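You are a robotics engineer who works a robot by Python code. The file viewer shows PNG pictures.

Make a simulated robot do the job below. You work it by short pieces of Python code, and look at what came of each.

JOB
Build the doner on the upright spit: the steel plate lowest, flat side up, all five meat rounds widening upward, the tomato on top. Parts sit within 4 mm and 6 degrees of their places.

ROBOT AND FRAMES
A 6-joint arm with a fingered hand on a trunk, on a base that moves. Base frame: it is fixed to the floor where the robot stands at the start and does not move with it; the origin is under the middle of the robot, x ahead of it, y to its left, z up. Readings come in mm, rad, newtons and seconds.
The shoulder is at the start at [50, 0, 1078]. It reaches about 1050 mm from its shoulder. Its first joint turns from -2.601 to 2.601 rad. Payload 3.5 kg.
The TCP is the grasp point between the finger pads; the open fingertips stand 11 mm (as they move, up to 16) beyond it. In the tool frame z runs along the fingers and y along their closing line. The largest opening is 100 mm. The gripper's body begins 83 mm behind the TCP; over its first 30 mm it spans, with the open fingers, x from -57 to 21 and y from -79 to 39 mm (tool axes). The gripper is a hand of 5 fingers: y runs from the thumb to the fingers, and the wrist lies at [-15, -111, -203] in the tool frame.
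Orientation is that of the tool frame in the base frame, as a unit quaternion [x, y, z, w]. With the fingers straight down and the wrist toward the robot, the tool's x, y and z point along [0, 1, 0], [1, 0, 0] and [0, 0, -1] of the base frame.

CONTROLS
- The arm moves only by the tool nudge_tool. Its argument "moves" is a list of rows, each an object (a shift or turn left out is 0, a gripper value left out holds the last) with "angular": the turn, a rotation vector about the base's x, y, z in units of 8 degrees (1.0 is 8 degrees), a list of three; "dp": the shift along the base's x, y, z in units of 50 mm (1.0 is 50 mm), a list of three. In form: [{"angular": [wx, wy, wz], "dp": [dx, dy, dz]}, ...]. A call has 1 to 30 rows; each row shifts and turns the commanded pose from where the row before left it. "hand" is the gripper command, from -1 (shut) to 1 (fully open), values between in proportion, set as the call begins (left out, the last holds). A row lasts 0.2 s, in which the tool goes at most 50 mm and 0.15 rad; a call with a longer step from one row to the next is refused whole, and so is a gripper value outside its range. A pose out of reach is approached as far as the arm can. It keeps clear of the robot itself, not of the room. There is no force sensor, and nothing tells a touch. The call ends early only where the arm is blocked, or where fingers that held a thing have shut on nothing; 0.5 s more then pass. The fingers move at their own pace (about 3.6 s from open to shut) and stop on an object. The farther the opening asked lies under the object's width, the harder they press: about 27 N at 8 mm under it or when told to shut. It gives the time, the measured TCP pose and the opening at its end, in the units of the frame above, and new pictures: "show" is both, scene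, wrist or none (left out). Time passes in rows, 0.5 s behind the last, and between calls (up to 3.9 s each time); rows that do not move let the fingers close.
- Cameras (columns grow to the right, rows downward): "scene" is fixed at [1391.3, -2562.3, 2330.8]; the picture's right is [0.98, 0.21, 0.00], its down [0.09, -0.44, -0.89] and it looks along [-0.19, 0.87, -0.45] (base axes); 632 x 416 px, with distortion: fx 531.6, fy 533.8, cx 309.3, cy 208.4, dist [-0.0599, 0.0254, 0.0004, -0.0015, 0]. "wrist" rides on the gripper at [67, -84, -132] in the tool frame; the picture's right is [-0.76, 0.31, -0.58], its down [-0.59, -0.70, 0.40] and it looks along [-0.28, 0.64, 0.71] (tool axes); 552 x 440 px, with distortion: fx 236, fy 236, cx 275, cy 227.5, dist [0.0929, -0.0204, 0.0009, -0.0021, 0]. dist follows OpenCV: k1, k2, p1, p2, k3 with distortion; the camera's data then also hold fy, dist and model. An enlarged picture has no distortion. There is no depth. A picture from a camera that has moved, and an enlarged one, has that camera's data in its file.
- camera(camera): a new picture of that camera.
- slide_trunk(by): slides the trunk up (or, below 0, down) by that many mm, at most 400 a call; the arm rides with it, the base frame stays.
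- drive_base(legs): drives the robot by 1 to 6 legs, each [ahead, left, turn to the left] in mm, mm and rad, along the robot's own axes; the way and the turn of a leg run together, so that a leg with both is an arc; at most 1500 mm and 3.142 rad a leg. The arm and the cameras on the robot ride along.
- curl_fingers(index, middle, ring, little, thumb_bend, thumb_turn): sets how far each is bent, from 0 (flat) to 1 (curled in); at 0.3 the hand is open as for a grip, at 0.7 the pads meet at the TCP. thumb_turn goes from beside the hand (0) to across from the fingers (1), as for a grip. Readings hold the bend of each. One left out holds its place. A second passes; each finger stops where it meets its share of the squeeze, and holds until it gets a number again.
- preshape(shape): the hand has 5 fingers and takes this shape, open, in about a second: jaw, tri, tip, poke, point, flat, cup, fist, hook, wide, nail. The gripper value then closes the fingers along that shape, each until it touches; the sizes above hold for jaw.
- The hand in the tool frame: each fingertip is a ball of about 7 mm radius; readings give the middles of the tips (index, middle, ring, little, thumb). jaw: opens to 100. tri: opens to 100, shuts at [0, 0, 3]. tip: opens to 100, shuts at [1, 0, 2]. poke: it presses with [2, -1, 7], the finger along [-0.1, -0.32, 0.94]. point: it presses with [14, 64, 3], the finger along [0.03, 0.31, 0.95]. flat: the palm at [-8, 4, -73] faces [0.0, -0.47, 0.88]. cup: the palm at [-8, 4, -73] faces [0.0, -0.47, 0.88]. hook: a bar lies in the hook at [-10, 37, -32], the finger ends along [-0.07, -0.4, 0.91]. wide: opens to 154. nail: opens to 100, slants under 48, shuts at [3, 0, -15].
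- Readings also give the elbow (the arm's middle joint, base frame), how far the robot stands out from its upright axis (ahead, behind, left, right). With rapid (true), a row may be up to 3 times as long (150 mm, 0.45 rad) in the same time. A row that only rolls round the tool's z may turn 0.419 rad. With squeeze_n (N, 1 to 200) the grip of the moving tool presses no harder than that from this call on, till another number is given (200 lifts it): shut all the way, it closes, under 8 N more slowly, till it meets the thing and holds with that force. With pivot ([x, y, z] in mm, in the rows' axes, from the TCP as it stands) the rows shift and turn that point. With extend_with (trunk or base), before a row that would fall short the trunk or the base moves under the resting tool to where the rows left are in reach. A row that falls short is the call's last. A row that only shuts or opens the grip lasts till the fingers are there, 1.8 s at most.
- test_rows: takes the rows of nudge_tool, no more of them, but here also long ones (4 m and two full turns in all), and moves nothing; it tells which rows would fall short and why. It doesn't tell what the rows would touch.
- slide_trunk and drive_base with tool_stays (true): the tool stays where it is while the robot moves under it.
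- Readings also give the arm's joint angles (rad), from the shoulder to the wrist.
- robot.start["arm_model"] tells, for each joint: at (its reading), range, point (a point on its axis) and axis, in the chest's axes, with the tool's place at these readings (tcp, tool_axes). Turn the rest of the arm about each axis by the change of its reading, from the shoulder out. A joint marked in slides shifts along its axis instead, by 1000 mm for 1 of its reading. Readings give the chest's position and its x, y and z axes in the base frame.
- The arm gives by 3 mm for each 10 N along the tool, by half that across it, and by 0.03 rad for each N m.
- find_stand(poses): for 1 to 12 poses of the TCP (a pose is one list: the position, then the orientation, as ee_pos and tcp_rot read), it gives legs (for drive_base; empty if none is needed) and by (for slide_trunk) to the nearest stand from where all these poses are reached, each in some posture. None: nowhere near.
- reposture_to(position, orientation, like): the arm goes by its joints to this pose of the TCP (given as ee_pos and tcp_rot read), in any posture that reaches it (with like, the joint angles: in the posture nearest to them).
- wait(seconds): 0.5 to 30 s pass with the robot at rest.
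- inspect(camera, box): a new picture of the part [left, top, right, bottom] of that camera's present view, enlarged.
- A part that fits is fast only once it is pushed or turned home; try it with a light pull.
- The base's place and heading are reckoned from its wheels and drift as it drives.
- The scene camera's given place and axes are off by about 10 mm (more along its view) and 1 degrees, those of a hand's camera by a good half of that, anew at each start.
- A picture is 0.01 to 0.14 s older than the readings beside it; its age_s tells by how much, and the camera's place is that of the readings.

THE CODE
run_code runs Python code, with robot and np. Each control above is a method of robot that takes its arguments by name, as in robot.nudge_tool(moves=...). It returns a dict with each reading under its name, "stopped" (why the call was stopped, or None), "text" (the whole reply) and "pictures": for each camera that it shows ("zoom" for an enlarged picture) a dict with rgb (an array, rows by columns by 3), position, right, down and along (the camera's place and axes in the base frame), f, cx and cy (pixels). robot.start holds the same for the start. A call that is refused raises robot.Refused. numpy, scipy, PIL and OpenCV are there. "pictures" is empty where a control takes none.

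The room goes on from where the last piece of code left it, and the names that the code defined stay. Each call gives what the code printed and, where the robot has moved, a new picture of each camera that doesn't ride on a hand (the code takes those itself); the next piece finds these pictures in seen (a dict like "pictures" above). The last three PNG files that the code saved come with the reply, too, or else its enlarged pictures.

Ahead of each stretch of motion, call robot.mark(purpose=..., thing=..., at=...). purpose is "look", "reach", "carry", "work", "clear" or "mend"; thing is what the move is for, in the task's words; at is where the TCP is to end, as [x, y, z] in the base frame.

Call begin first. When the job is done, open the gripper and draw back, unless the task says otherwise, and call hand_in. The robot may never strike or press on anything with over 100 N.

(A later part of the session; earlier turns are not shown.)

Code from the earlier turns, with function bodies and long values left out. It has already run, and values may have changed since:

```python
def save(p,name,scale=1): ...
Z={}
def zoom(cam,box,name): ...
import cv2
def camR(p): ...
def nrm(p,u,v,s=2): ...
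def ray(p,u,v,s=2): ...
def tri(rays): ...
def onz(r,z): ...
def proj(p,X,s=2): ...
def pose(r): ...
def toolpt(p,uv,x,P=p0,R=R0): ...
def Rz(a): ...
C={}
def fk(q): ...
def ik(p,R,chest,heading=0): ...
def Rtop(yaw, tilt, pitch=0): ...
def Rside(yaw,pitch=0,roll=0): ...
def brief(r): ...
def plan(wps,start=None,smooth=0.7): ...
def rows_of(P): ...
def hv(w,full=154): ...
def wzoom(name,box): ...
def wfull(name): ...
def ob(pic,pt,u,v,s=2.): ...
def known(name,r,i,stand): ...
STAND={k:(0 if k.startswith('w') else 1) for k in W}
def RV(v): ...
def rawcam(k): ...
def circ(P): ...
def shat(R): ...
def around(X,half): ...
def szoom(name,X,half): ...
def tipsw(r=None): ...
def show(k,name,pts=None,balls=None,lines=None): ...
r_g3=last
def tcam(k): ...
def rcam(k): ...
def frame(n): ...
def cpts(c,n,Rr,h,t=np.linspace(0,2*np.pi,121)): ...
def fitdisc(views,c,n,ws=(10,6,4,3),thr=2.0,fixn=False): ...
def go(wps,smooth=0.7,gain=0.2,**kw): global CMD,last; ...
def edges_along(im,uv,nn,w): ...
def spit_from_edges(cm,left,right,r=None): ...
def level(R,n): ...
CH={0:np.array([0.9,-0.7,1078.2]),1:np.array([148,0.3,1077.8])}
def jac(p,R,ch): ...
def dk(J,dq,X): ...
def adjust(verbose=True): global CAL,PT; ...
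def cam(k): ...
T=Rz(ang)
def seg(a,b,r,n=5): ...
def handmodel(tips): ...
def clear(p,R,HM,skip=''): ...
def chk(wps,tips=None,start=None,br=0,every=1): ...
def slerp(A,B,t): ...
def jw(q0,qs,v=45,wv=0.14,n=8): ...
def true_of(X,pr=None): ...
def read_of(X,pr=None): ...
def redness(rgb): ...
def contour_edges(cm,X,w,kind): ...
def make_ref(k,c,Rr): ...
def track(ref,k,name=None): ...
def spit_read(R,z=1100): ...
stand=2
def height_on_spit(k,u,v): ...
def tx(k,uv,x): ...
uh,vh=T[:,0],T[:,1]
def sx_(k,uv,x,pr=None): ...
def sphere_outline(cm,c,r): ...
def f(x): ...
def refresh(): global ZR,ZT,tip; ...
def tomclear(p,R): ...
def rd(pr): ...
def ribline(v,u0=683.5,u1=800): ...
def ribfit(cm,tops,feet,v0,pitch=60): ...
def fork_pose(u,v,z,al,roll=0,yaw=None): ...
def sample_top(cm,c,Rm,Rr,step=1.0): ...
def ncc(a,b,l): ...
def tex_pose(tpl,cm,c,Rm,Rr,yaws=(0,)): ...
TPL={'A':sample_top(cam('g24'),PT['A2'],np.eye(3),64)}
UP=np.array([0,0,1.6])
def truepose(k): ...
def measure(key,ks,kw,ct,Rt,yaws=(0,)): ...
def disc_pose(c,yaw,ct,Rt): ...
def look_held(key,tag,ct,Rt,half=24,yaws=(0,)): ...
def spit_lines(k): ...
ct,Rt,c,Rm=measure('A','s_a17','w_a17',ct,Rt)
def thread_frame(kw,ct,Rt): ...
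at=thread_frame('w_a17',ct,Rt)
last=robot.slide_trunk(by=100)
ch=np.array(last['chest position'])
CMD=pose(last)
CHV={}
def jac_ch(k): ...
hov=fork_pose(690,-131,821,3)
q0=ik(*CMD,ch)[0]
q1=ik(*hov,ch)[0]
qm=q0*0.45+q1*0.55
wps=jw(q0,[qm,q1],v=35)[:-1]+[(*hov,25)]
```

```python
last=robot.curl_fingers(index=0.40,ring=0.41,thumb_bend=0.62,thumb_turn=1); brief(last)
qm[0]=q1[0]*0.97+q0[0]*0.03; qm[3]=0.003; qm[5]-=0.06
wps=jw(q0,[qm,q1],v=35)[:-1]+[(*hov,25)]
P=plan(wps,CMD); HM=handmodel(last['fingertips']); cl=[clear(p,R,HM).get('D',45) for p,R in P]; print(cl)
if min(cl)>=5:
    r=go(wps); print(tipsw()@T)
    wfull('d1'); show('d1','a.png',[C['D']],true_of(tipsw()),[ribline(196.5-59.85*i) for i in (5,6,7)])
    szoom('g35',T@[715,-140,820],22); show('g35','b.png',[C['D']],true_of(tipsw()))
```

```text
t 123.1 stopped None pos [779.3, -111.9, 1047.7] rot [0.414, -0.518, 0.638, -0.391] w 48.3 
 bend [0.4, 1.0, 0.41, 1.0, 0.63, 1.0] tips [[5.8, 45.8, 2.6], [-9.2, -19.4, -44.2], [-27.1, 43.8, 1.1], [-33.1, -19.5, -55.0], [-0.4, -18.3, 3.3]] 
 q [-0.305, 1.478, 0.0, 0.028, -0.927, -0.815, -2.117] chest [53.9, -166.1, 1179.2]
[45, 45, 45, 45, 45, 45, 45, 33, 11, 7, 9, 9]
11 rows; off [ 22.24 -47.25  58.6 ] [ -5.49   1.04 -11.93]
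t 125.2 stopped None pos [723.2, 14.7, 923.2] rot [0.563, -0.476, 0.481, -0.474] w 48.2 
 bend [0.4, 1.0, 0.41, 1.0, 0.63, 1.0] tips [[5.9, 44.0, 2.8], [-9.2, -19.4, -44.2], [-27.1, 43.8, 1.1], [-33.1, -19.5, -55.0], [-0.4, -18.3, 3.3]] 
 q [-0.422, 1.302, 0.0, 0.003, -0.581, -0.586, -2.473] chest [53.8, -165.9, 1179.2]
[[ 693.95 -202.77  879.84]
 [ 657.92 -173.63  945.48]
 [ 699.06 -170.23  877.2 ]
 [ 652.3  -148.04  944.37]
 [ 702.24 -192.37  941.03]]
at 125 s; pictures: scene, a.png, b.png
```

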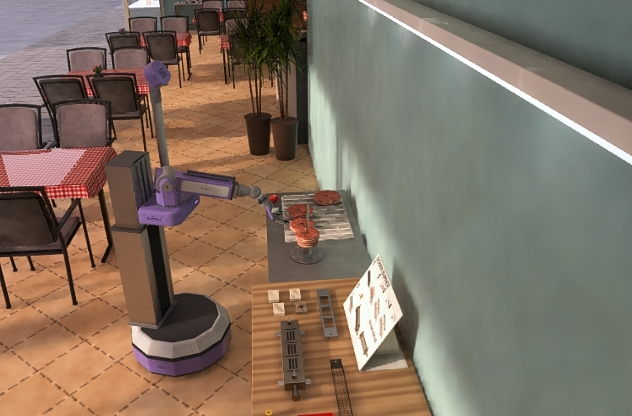

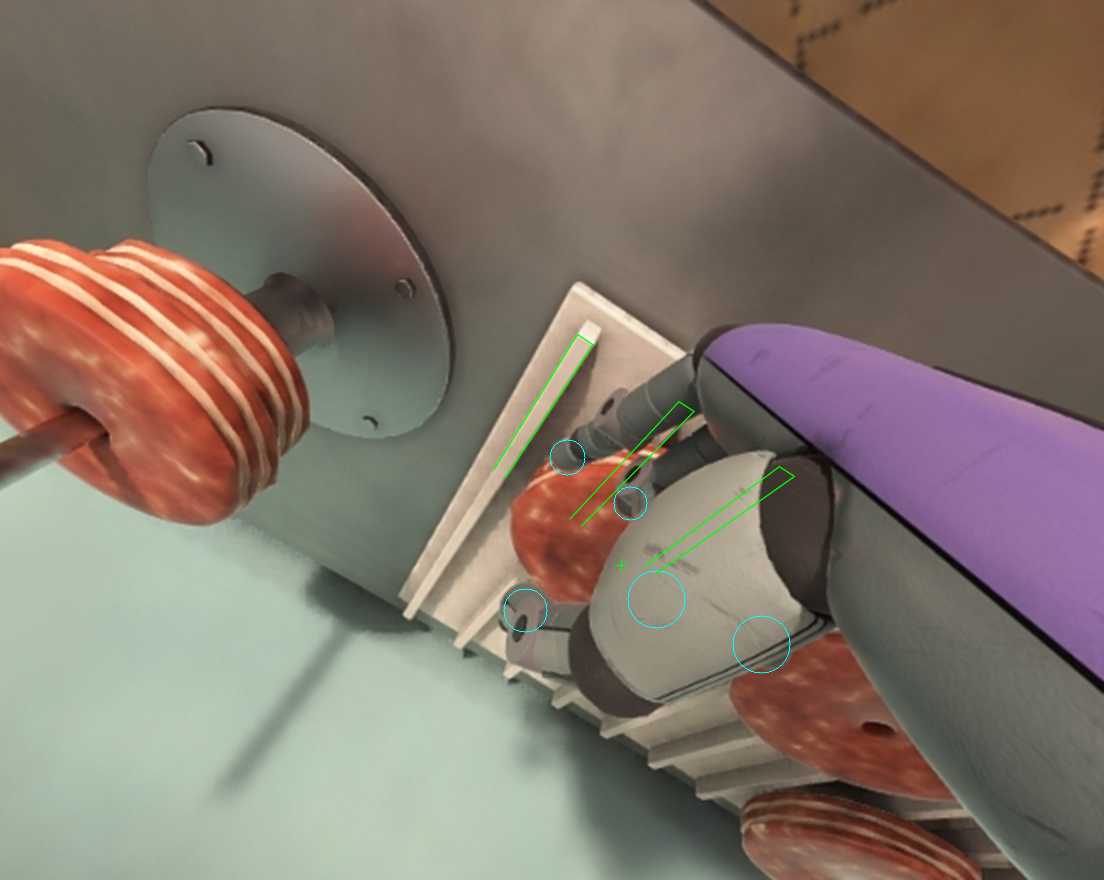

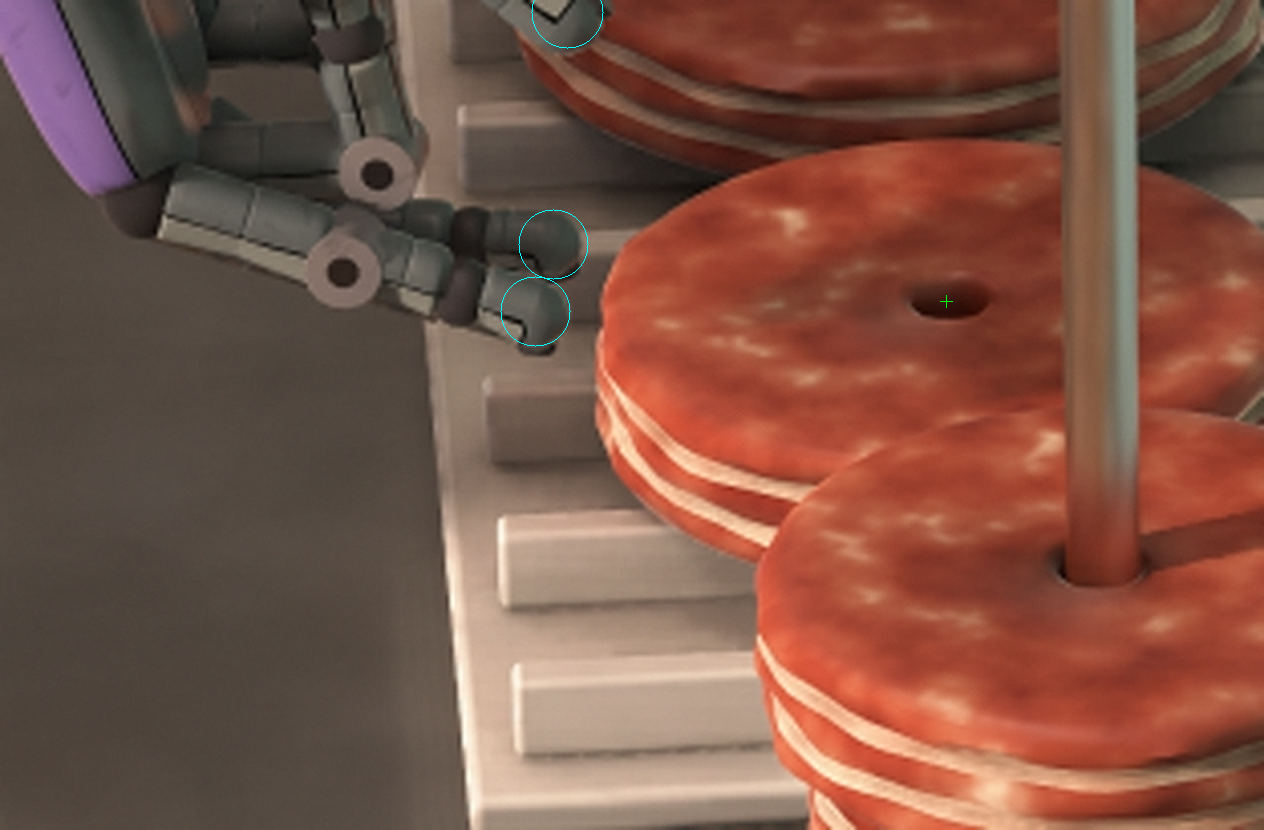

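```python
print(last['text'].split('\n')[0:2], [l for l in last['text'].split('\n') if 'short' in l])
CMD=pose(last)
hov=fork_pose(691,-131,820,3)
q0=ik(*CMD,ch)[0]; q1=ik(*hov,ch)[0]; qm=(q0+q1)/2; qm[3]=0.009; qm[5]-=0.05
wps=jw(q0,[qm,q1],v=25)[:-1]+[(*hov,25)]
P=chk(wps)
```

```text
['clock: 125.2', 'ee_pos: [723.2, 14.7, 923.2]'] ['out of reach, approached as far as the arm can: row 8 (row 8: joint 3 at its end (1 is at the shoulder); short by 32.0 mm and 0.087 rad)']
[723.  15. 923.] [ 529.   25. 1050.] [-0.42  1.3   0.    0.   -0.58 -0.58 -2.47] {'D': 33}
[723.  15. 922.] [ 529.   25. 1049.] [-0.42  1.3   0.    0.   -0.58 -0.58 -2.48] {'D': 31}
[721.  20. 912.] [ 528.   25. 1041.] [-0.42  1.28  0.    0.01 -0.55 -0.56 -2.5 ] {'D': 23}
[716.  29. 896.] [ 525.   25. 1027.] [-0.42  1.25  0.    0.01 -0.51 -0.52 -2.55] {'D': 10}
[711.  41. 880.] [ 520.   23. 1011.] [-0.43  1.22  0.    0.01 -0.46 -0.46 -2.61] {'table': 43, 'D': 6}
[706.  54. 870.] [514.  22. 996.] [-0.43  1.18  0.    0.01 -0.4  -0.37 -2.66] {'table': 32, 'D': 8}
[702.  61. 864.] [510.  20. 987.] [-0.43  1.16  0.    0.01 -0.36 -0.32 -2.7 ] {'table': 26, 'D': 8}
[702.  62. 864.] [509.  20. 985.] [-0.43  1.16  0.    0.01 -0.36 -0.31 -2.71] {'table': 25, 'D': 8}
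every row is in reach
at 125 s; pictures: scene
```

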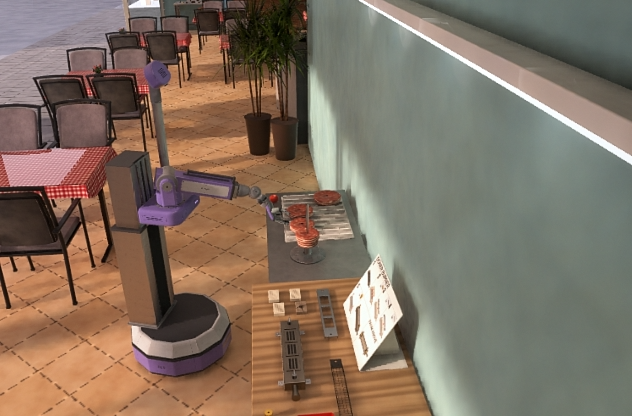

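```python
import re,json
def end_offset(P):
    t=robot.test_rows(moves=rows_of(P))['text']; tp=np.array(json.loads(t[t.index('[['):t.index(']]')+2]))
    return 'every row is in reach' in t,(tp-(np.array(last['fingertips'])@P[-1][1].T+P[-1][0])).mean(0)
ok,e=end_offset(P); print(ok,e)
if ok and np.linalg.norm(e)<3:
    r=go(wps); print(tipsw()@T)
    wzoom('d2',[130,50,340,220]); show('d2','a.png',None,true_of(tipsw()))
    for i in (6,7): print(proj(cam('d2'),np.array(ribline(196.5-59.85*i)[1:3])))
    szoom('g35',T@[715,-140,820],22); show('g35','b.png',[C['D']],true_of(tipsw())); print(proj(cam('g35'),true_of(tipsw())))
    wfull('d3'); show('d3','c.png',[C['D']])
```

```text
True [-0.15 -0.12 -0.45]
7 rows; off [ 0.38  0.46 -0.9 ] [-0.25 -0.02  0.25]
t 127.0 stopped None pos [702.3, 62.7, 862.7] rot [0.584, -0.431, 0.411, -0.552] w 48.2 
 bend [0.4, 1.0, 0.41, 1.0, 0.63, 1.0] tips [[5.9, 44.0, 2.8], [-9.2, -19.4, -44.2], [-27.1, 43.8, 1.1], [-33.1, -19.5, -55.0], [-0.4, -18.3, 3.3]] 
 q [-0.433, 1.164, 0.0, 0.007, -0.361, -0.316, -2.709] chest [53.7, -165.9, 1179.2]
[[ 691.26 -147.45  818.64]
 [ 647.63 -132.26  884.38]
 [ 689.43 -114.45  818.79]
 [ 636.75 -108.4   884.96]
 [ 695.04 -140.87  880.8 ]]
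[[744.84 787.  ]
 [791.38 825.08]]
[[400.68 505.43]
 [456.66 551.22]]
[[516.56 444.62]
 [289.27 133.43]
 [500.1  366.29]
 [231.67  78.43]
 [526.35 158.76]]
at 127 s; pictures: scene, a.png, b.png, c.png
```

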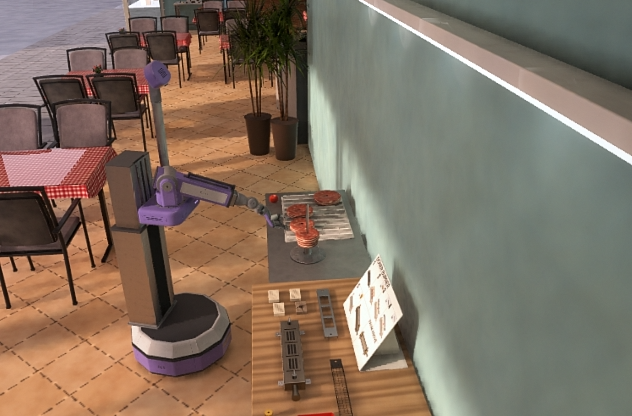

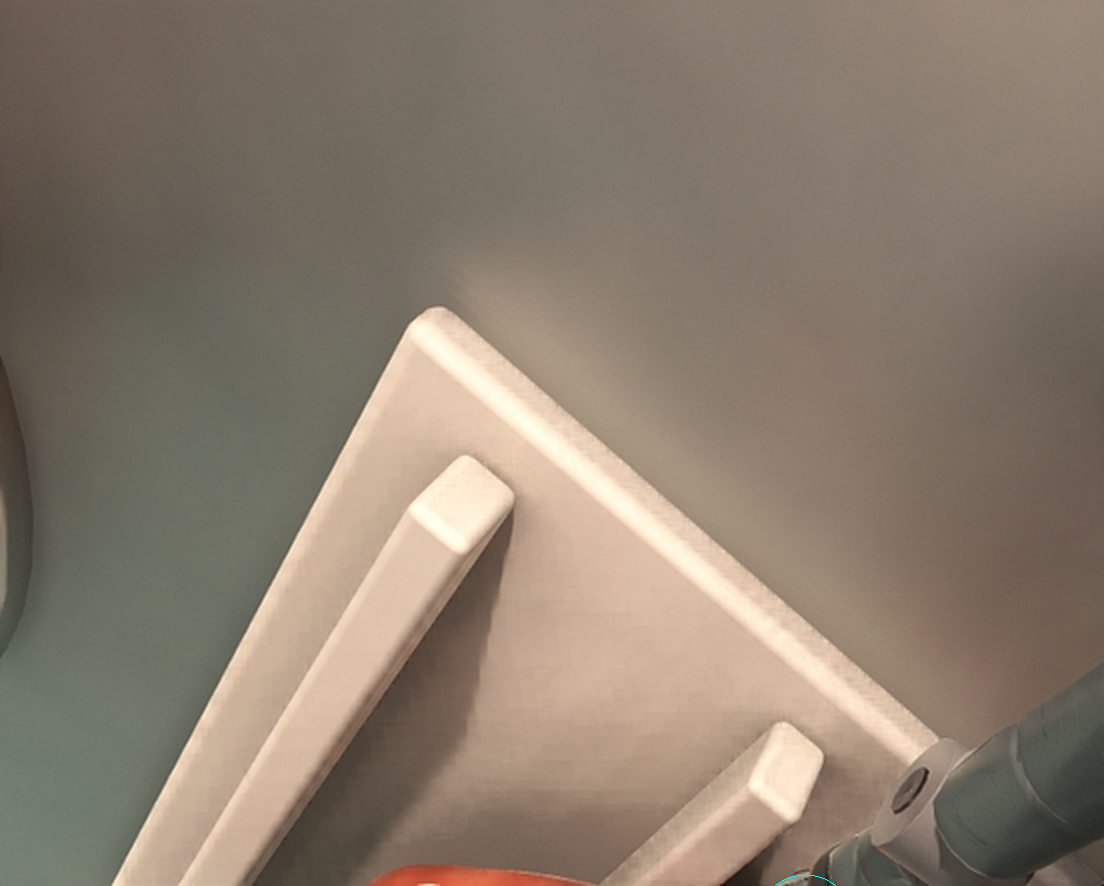

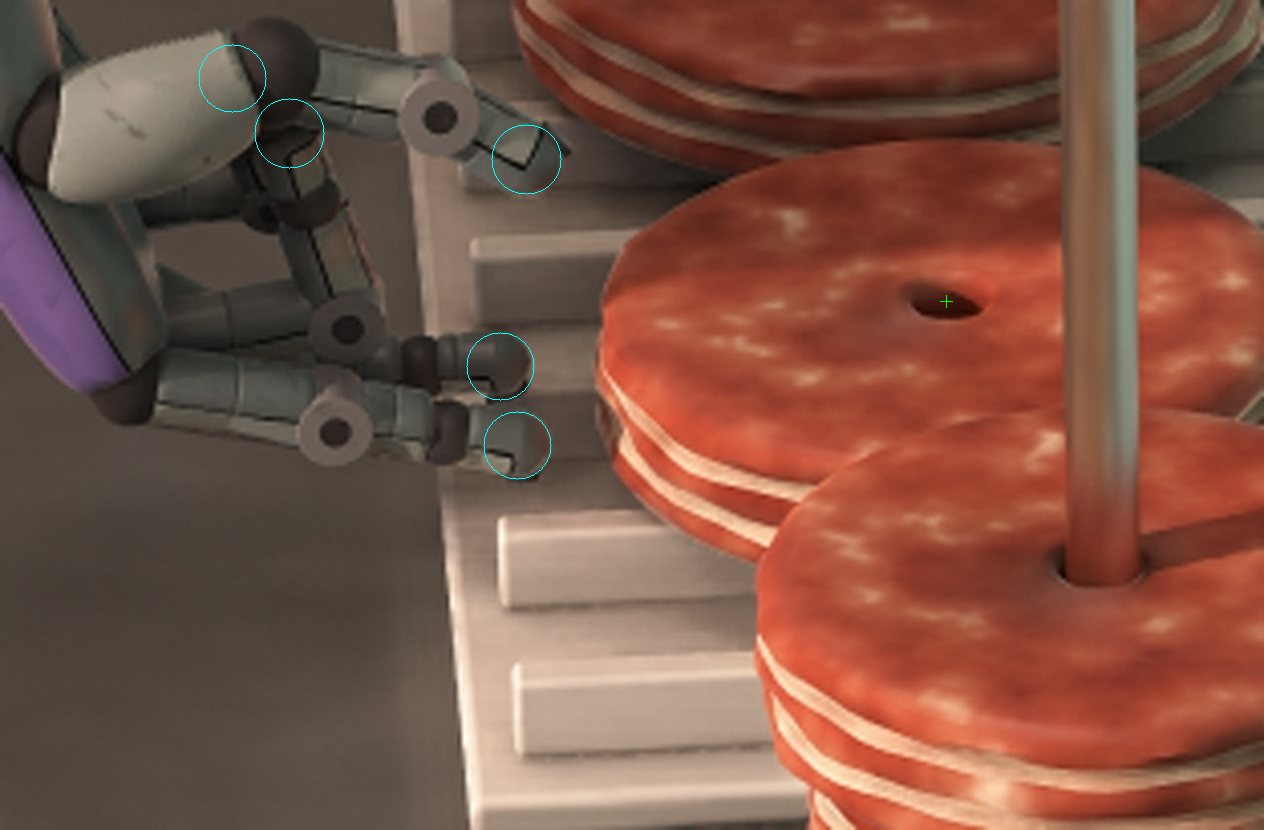

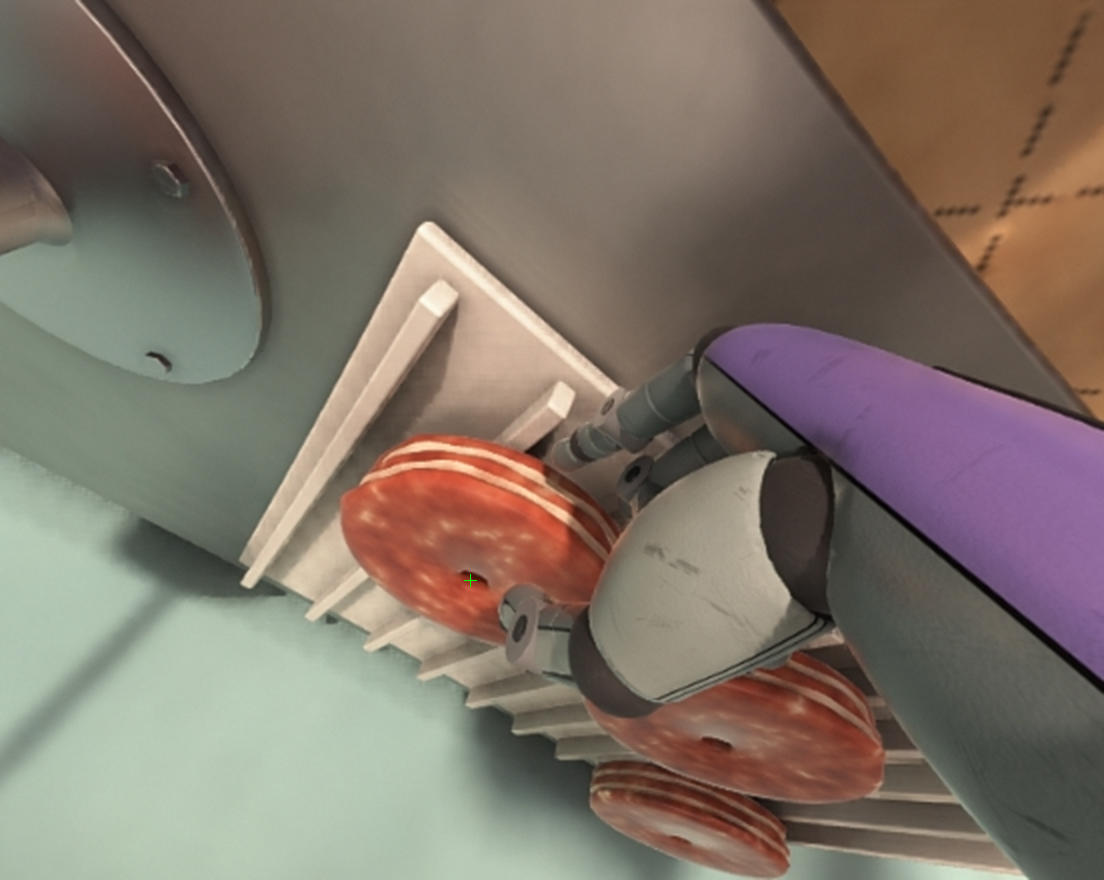

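```python
tops={-1.5:((407,511),(462,556)),-0.5:((747,787),(794,824))}
feet={-1.5:((468,453),(516,493)),-0.5:((782,720),(825,754))}
x=ribfit(rcam('d2'),tops,feet,-132,59.8); xt=ribfit(cam('d2'),tops,feet,-132,59.8)
vg=x[1]; zg=809.2+x[2]-xt[2]; zg=0.5*zg+0.5*(x[2]+0.5); print(vg,zg, 'edge',(read_of(C['D'])@T)[0]-72)
print(sx_('g35',(334,431),14.5),sx_('g35',(451,433),6),sx_('g35',(512,443),6),sx_('g35',(346,328),-2),sx_('g35',(305,198),-10),sx_('g35',(420,362),-27.5))
```

```text
u,v,ztop,width,depth,yaw [ 687.16 -130.79  807.86    8.79   18.18    0.43] rms 1.0974480319329443
u,v,ztop,width,depth,yaw [ 684.07 -131.97  808.33    8.79   18.23    0.35] rms 1.0956550373217147
-130.79418514637445 808.5501884077539 edge 707.97114156247
[ 14.5   36.03 -34.89] [  6.    41.23 -10.68] [ 6.   43.59  1.78] [ -2.    21.29 -32.11] [-10.    -4.31 -40.64] [-27.5   43.02 -15.4 ]
at 127 s; pictures: none, as the robot has not moved
```

```python
MID=np.array([-10.7,43.9,2.0]); CMD=pose(last)
wps=[(*fork_pose(694,vg,798.3,1),12),(*fork_pose(712,vg,798.3,-2.5),8),(*fork_pose(737,vg,798.3,-4.5),8)]
print(end_offset(plan(wps,CMD,0.5)))
r=go(wps,smooth=0.5,gain=0); print(tipsw()@T)
szoom('g36',T@[735,-140,825],24); show('g36','a.png',[C['D']],true_of(tipsw()))
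wzoom('d4',around(read_of(C['D'])-25*uh,135)); show('d4','b.png',[C['D']],true_of(tipsw()))
c,Rm,q=tex_pose(TPL['D'],cam('g36'),C['D']+UP,np.eye(3),72); print((c-C['D']-UP)@T,57.3*(Rm[:,2]@T)[:2],q)
```

```text
(True, array([-0.23, -0.39,  0.44]))
9 rows; off [-15.51  -2.27   2.19] [-0.42  1.43  0.47]
t 129.2 stopped None pos [725.9, 72.0, 844.1] rot [-0.554, 0.409, -0.431, 0.584] w 48.2 
 bend [0.4, 1.0, 0.45, 1.0, 0.63, 1.0] tips [[6.3, 44.8, 3.5], [-9.2, -19.4, -44.2], [-25.7, 37.6, 1.7], [-33.1, -19.5, -55.0], [-0.4, -18.3, 3.3]] 
 q [-0.431, 1.1, 0.0, 0.042, -0.7, -0.173, -2.37] chest [48.5, -168.5, 1178.7]
[[ 721.95 -145.47  799.54]
 [ 670.82 -130.4   861.15]
 [ 719.52 -113.49  806.65]
 [ 659.84 -106.58  860.69]
 [ 718.38 -138.81  862.55]]
[-0.25  0.45  0.79] [5.98 2.83] 0.2938067615032196
at 129 s; pictures: scene, a.png, b.png
```

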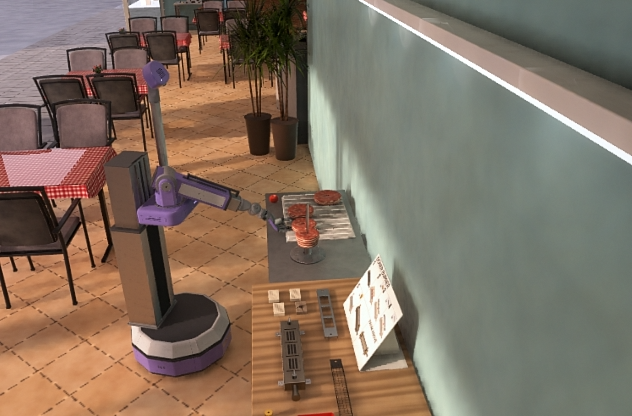

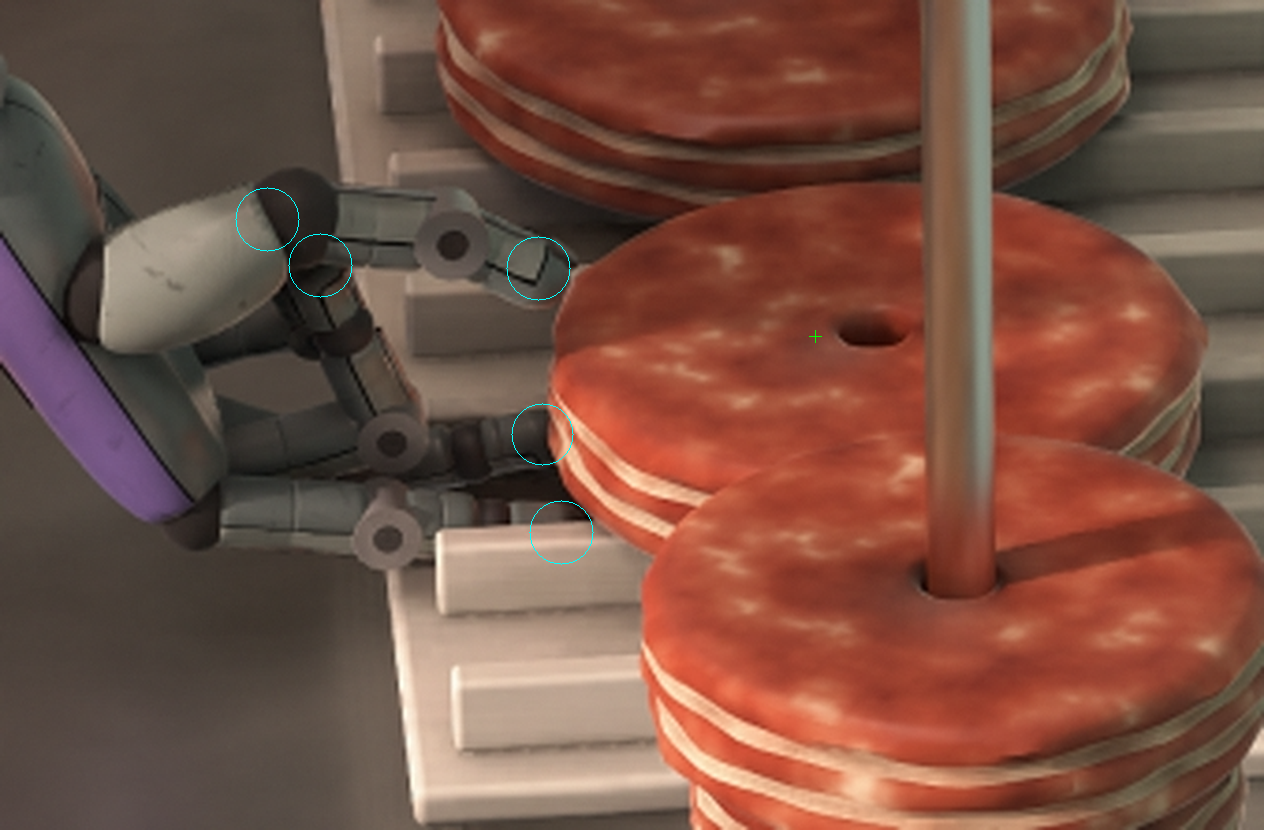

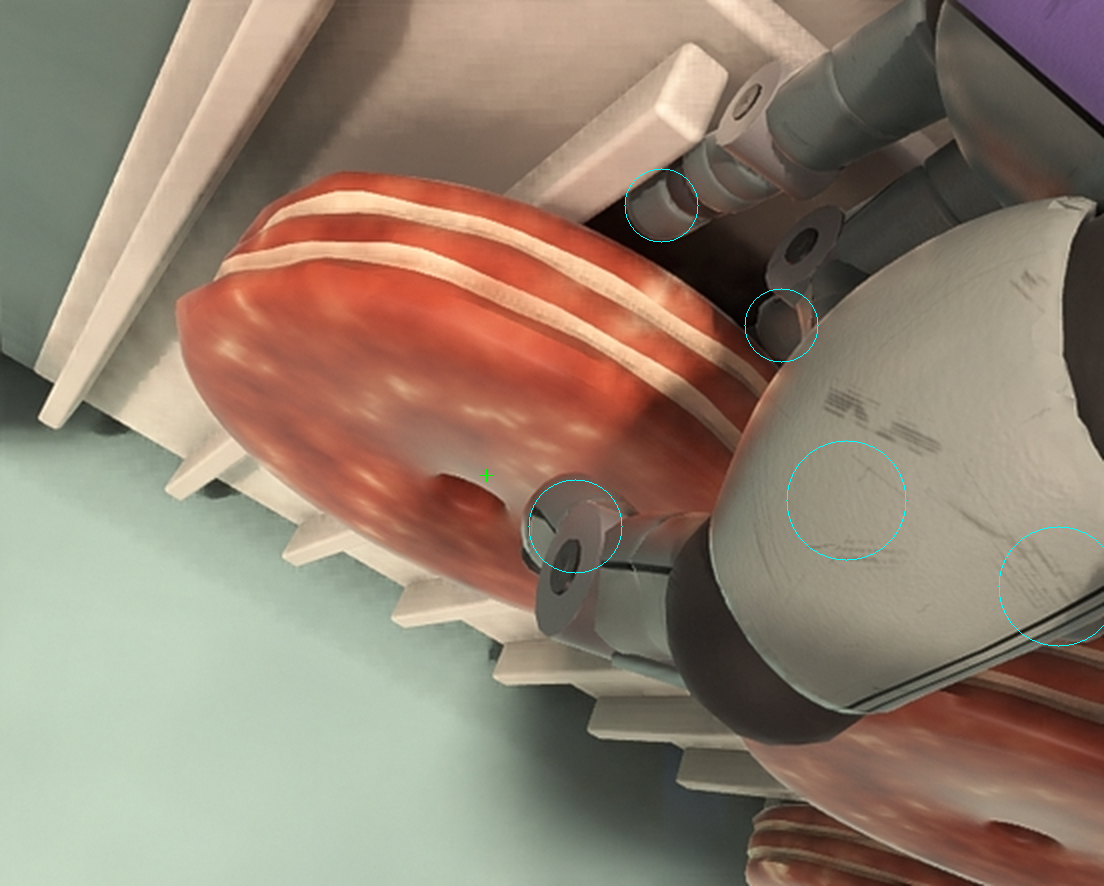

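```python
robot.mark(purpose='mend',thing='third meat round',at=fork_pose(748,vg,810,-12)[0].tolist())
r=go([(*fork_pose(708,vg-0.8,811,-6),12)],smooth=0.5,gain=0)
last=robot.curl_fingers(index=0.3,ring=0.32,thumb_bend=0.68); brief(last); print(tipsw()@T,last['robot x, y, heading'])
wzoom('d5',[130,50,340,220]); show('d5','a.png',None,true_of(tipsw()))
szoom('g37',T@[735,-140,825],24); show('g37','b.png',[C['D']],true_of(tipsw()))
```

```text
5 rows; off [-0.36  0.34  1.75] [ 0.33  0.08 -0.13]
t 130.8 stopped None pos [712.4, 65.2, 856.2] rot [-0.535, 0.402, -0.443, 0.597] w 46.4 
 bend [0.42, 1.0, 0.4, 1.0, 0.63, 1.0] tips [[5.2, 43.1, 3.1], [-9.2, -19.4, -44.2], [-26.0, 44.6, 0.3], [-33.1, -19.5, -55.0], [-0.4, -18.3, 3.3]] 
 q [-0.431, 1.086, 0.0, 0.019, -1.117, -0.134, -1.948] chest [53.3, -166.5, 1179.0]
t 132.1 stopped None pos [712.3, 65.6, 856.3] rot [-0.534, 0.403, -0.442, 0.598] w 54.7 
 bend [0.29, 1.0, 0.32, 1.0, 0.46, 1.0] tips [[7.0, 58.3, -0.4], [-9.2, -19.4, -44.2], [-26.6, 54.6, 0.2], [-33.1, -19.5, -55.0], [-0.8, -11.1, 2.9]] 
 q [-0.431, 1.086, 0.0, 0.019, -1.114, -0.133, -1.948] chest [53.2, -166.3, 1179.0]
[[ 706.92 -147.89  798.22]
 [ 655.21 -132.31  871.03]
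 [ 707.2  -114.33  802.29]
 [ 644.51 -108.37  870.23]
 [ 702.9  -140.77  867.65]] [52.7, -165.9, -0.0]
at 132 s; pictures: scene, a.png, b.png
```

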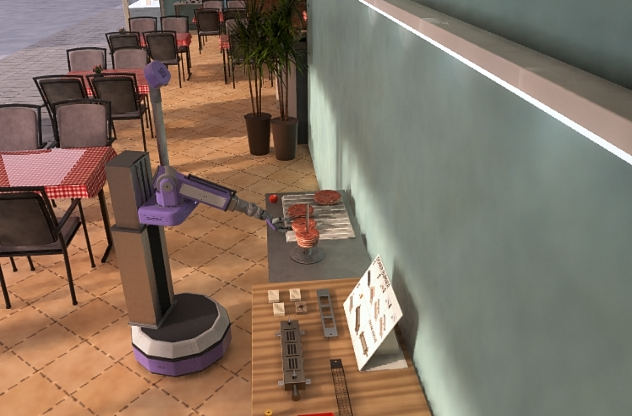

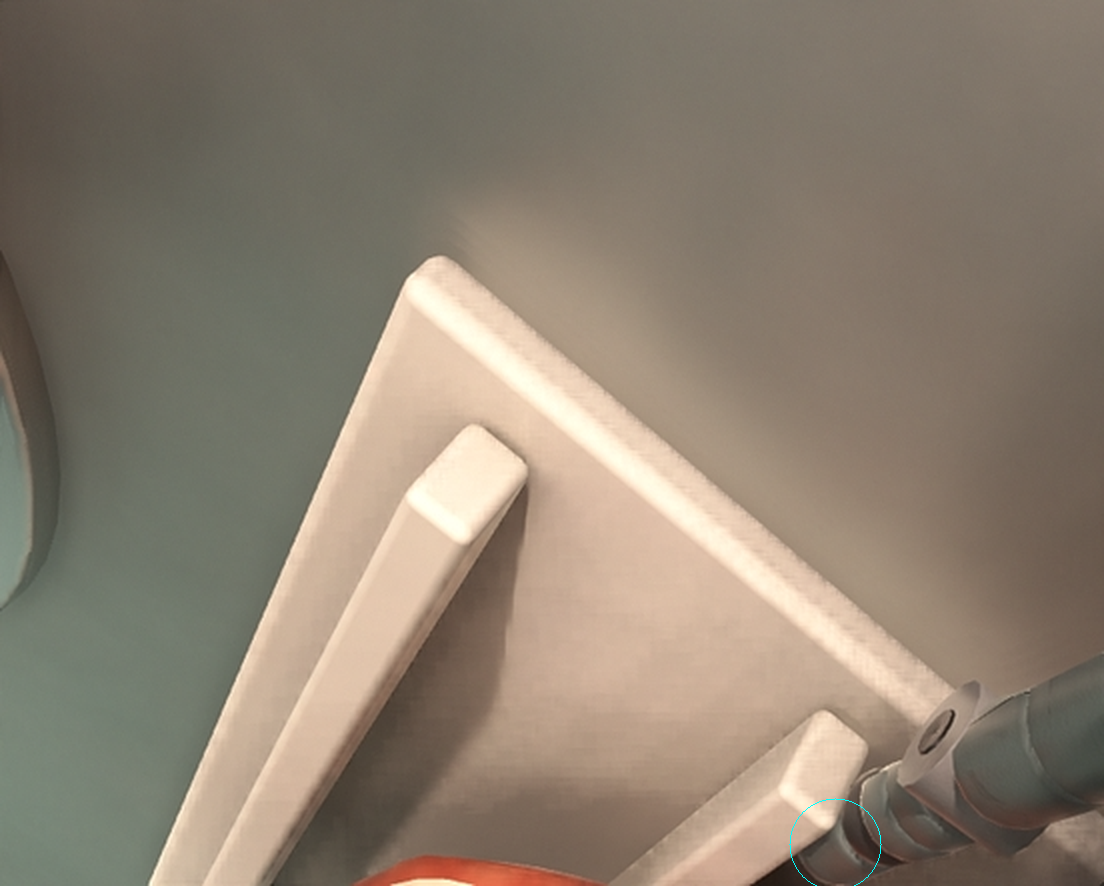

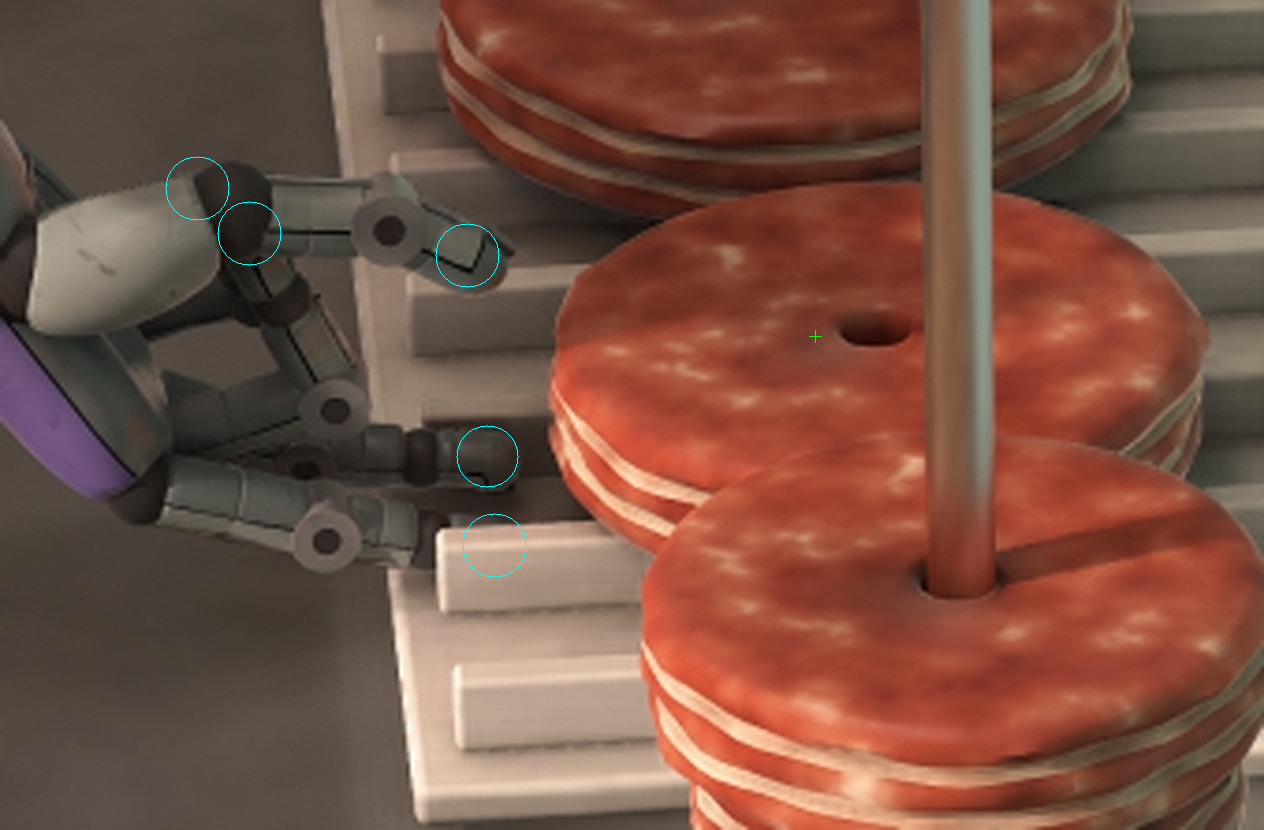

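```python
tops={-1.5:((404,495),(467,547)),-0.5:((777,791),(830,832))}
feet={-1.5:((476,421),(530,465)),-0.5:((823,707),(869,744))}
x=ribfit(rcam('d5'),tops,feet,-132,59.8); xt=ribfit(cam('d5'),tops,feet,-132,59.8)
def shift(k0,k1,X,half=12):
    g=np.arange(-half,half,.2); U,V=np.meshgrid(g,g); P=(X+U[...,None]*uh+V[...,None]*[0,0,1]).reshape(-1,3); I=[]
    for k in (k0,k1):
        uv=proj(cam(k),P,1).reshape(*U.shape,2).astype(np.float32); I.append(cv2.remap(Z[k]['rgb'].astype(np.float32).mean(2),uv[...,0],uv[...,1],cv2.INTER_CUBIC))
    cc,M=cv2.findTransformECC(I[0],I[1],np.eye(2,3,dtype=np.float32),cv2.MOTION_TRANSLATION); return M[:,2]*.2,round(cc,2)
for k in ('g35','g36','g37'): print(k,shift('s8',k,T@[682,-224,797]))
print('ring PIP',sx_('g37',(305,468),-20),'index PIP',sx_('g37',(326,540),15.5))
D2=onz(ray(cam('g37'),874,329),C['D'][2]); print(D2@T)
# knuckle spread, from the picture of the hand's back
def sy_(k,uv,y,pr):
    p,R=pr; o,d=ray(cam(k),*uv); o=(o-true_of(p,(p,R)))@R; d=d@R; return o+d*(y-o[1])/d[1]
pr=pose(r_g3); print([sy_('g3',uv,y,pr) for uv,y in [((735,302),48),((462,452),47),((780,435),57),((553,560),57),((815,510),62),((592,628),63),((625,100),31),((340,235),26)]])
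```

```text
u,v,ztop,width,depth,yaw [ 693.46 -129.65  809.17    9.05   17.89    0.97] rms 1.1853361533636706
u,v,ztop,width,depth,yaw [ 690.31 -130.31  809.23    9.05   17.94    0.96] rms 1.1918658775715107
g35 (array([-0.07,  0.37], dtype=float32), 0.99)
g36 (array([7.33, 0.12], dtype=float32), 0.98)
g37 (array([7.64, 0.64], dtype=float32), 0.99)
ring PIP [-20.    47.55 -40.32] index PIP [ 15.5   46.16 -36.83]
[ 790.57 -131.44  838.96]
[array([ 19.12,  48.  , -39.39]), array([-36.83,  47.  , -41.5 ]), array([ 14.37,  57.  , -15.41]), array([-32.35,  57.  , -17.8 ]), array([13.26, 62.  , -0.64]), array([-32.42,  63.  ,  -4.75]), array([ 20.06,  31.  , -77.9 ]), array([-36.  ,  26.  , -81.17])]
at 132 s; pictures: none, as the robot has not moved
```

```python
p,R=pose(last); CMD=(p,R)
wps=[(p+[0,0,23]+2*vh+1*uh,R,14)]
print(end_offset(plan(wps,CMD,0.5)))
r=go(wps,smooth=0.5,hand=hv(136))
last=robot.nudge_tool(moves=[{}],hand=hv(136)); brief(last); print(tipsw()@T)
szoom('g38',T@[700,-140,835],22); show('g38','b.png',None,true_of(tipsw()))
```

```text
(True, array([ 0.06, -1.07, -1.68]))
4 rows; off [ 1.72 -0.5  -1.7 ] [-0.27 -0.1  -0.18]
t 133.5 stopped None pos [714.4, 67.3, 877.6] rot [-0.534, 0.402, -0.444, 0.596] w 115.3 
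 bend [0.27, 0.26, 0.26, 0.24, 0.04, 1.0] tips [[5.5, 63.2, -4.3], [-11.3, 64.1, 0.1], [-27.9, 64.0, -3.2], [-43.5, 58.3, -24.4], [0.2, -64.7, -1.0]] 
 q [-0.438, 1.127, 0.0, 0.01, -0.894, -0.162, -2.171] chest [53.4, -166.7, 1179.1]
t 134.1 stopped None pos [714.4, 67.3, 877.5] rot [-0.534, 0.402, -0.444, 0.596] w 136.1 
 bend [0.19, 0.2, 0.17, 0.07, 0.0, 1.0] tips [[6.3, 74.0, -12.4], [-11.1, 76.0, -8.5], [-27.3, 75.7, -12.5], [-44.9, 68.5, -34.2], [-0.2, -77.3, -7.5]] 
 q [-0.438, 1.127, 0.0, 0.01, -0.897, -0.162, -2.169] chest [53.4, -166.7, 1179.1]
[[ 699.15 -146.33  802.57]
 [ 703.33 -128.94  801.08]
 [ 699.4  -112.72  801.04]
 [ 677.15  -95.03  805.99]
 [ 688.06 -140.53  953.57]]
at 134 s; pictures: scene, b.png
```

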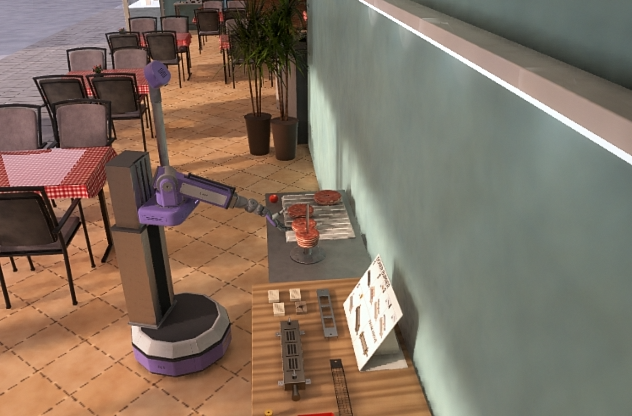

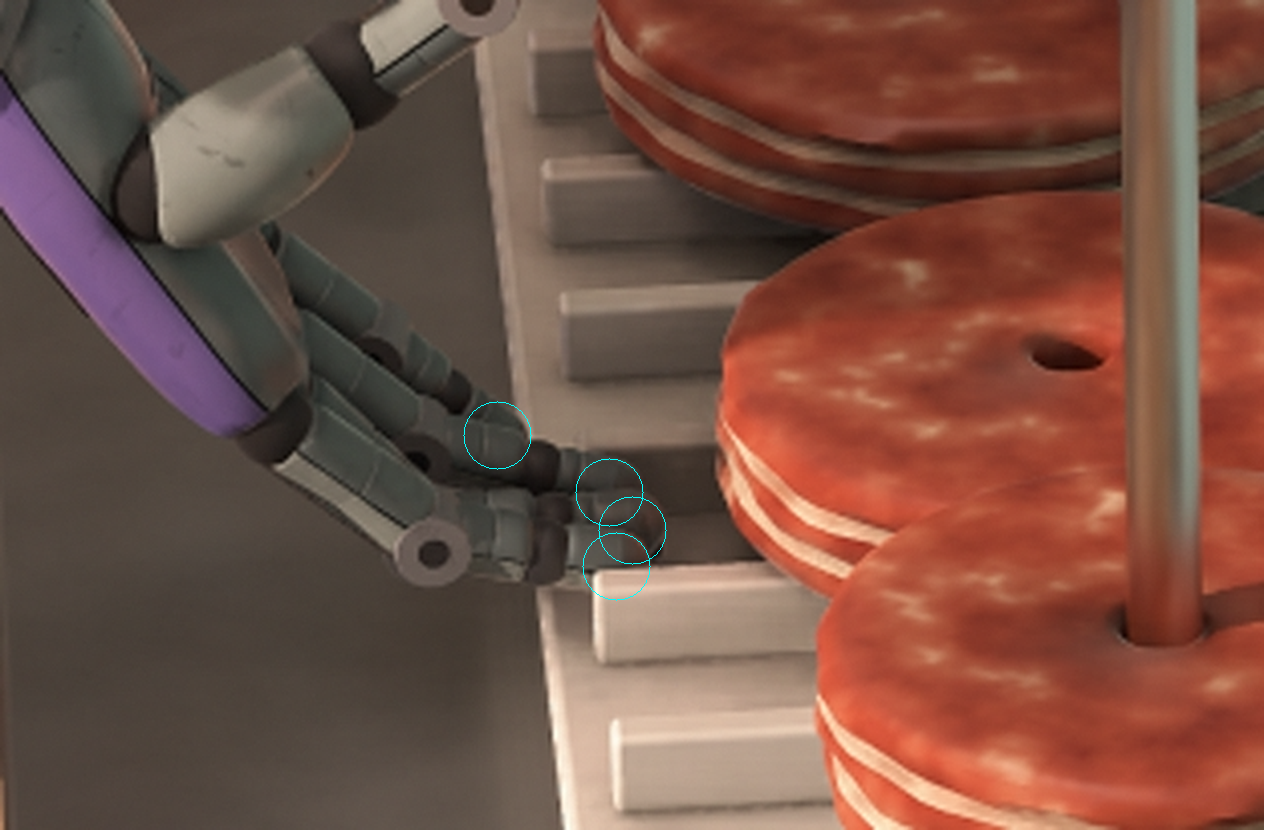

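```python
print('index PIP',sx_('g38',(432,553),16.5),'DIP',sx_('g38',(545,553),7))
last=robot.curl_fingers(ring=1,little=1,thumb_bend=0.6,thumb_turn=1); brief(last)
last=robot.wait(seconds=1.2); brief(last); print(tipsw()@T)
szoom('g39',T@[700,-140,835],22); show('g39','a.png',None,true_of(tipsw()))
wzoom('d6',[230,150,380,270]); show('d6','b.png',None,true_of(tipsw()))
```

```text
index PIP [ 16.5   59.35 -48.61] DIP [  7.    68.35 -26.33]
t 135.4 stopped None pos [714.4, 67.3, 877.5] rot [-0.535, 0.402, -0.443, 0.596] w 105.7 
 bend [0.18, 0.2, 0.47, 0.45, 0.19, 1.0] tips [[6.3, 74.0, -12.4], [-11.1, 76.0, -8.5], [-30.7, 34.6, -0.4], [-53.1, 37.7, -13.9], [-2.9, -45.0, 6.8]] 
 q [-0.438, 1.127, 0.0, 0.01, -0.897, -0.162, -2.169] chest [53.4, -166.7, 1179.1]
t 136.6 stopped None pos [714.4, 67.3, 877.5] rot [-0.535, 0.402, -0.444, 0.596] w 93.4 
 bend [0.18, 0.2, 0.8, 0.76, 0.31, 1.0] tips [[6.3, 74.0, -12.4], [-11.1, 76.0, -8.5], [-26.5, -7.7, -13.9], [-38.2, 0.2, -17.0], [-1.9, -32.8, 6.4]] 
 q [-0.438, 1.127, 0.0, 0.01, -0.897, -0.162, -2.169] chest [53.4, -166.7, 1179.1]
[[ 699.06 -146.4   802.58]
 [ 703.23 -129.01  801.07]
 [ 689.17 -113.89  883.81]
 [ 686.97 -102.15  875.68]
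 [ 706.63 -138.68  910.8 ]]
at 137 s; pictures: scene, a.png, b.png
```

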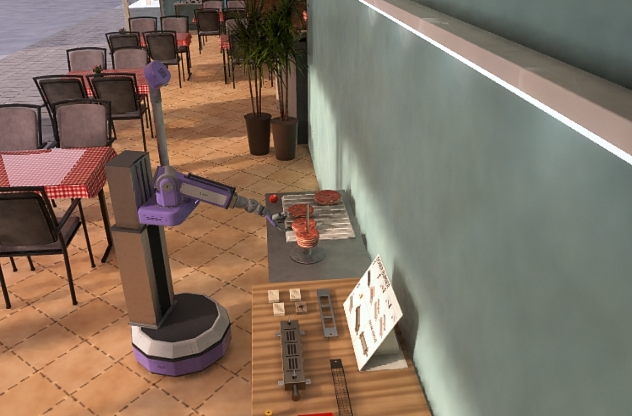

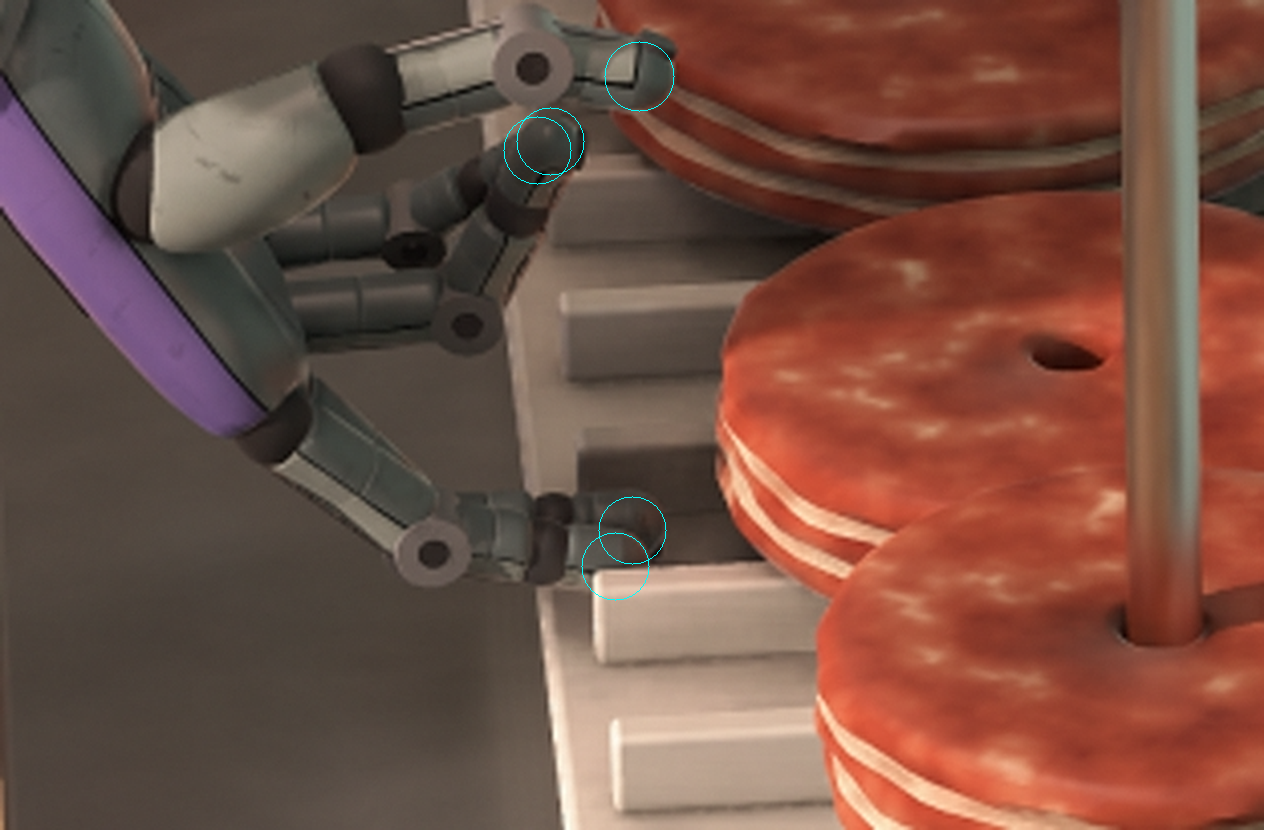

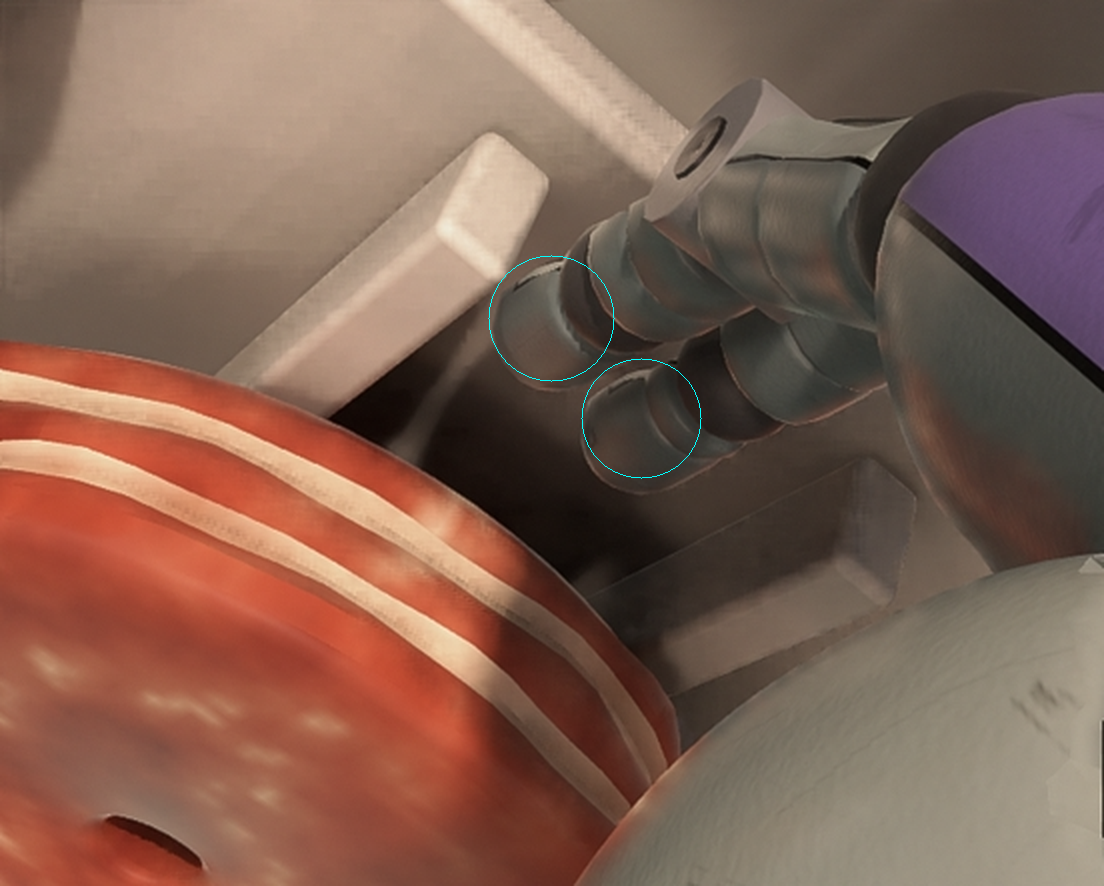

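```python
import inspect as _i
r=robot.camera(camera='wrist')
print(r['text'][:1500])
from PIL import Image
Image.fromarray(r['pictures']['wrist']['rgb']).resize((1104,880),Image.LANCZOS).save('w_now.png')
```

```text
taken
at 137 s; pictures: w_now.png
```

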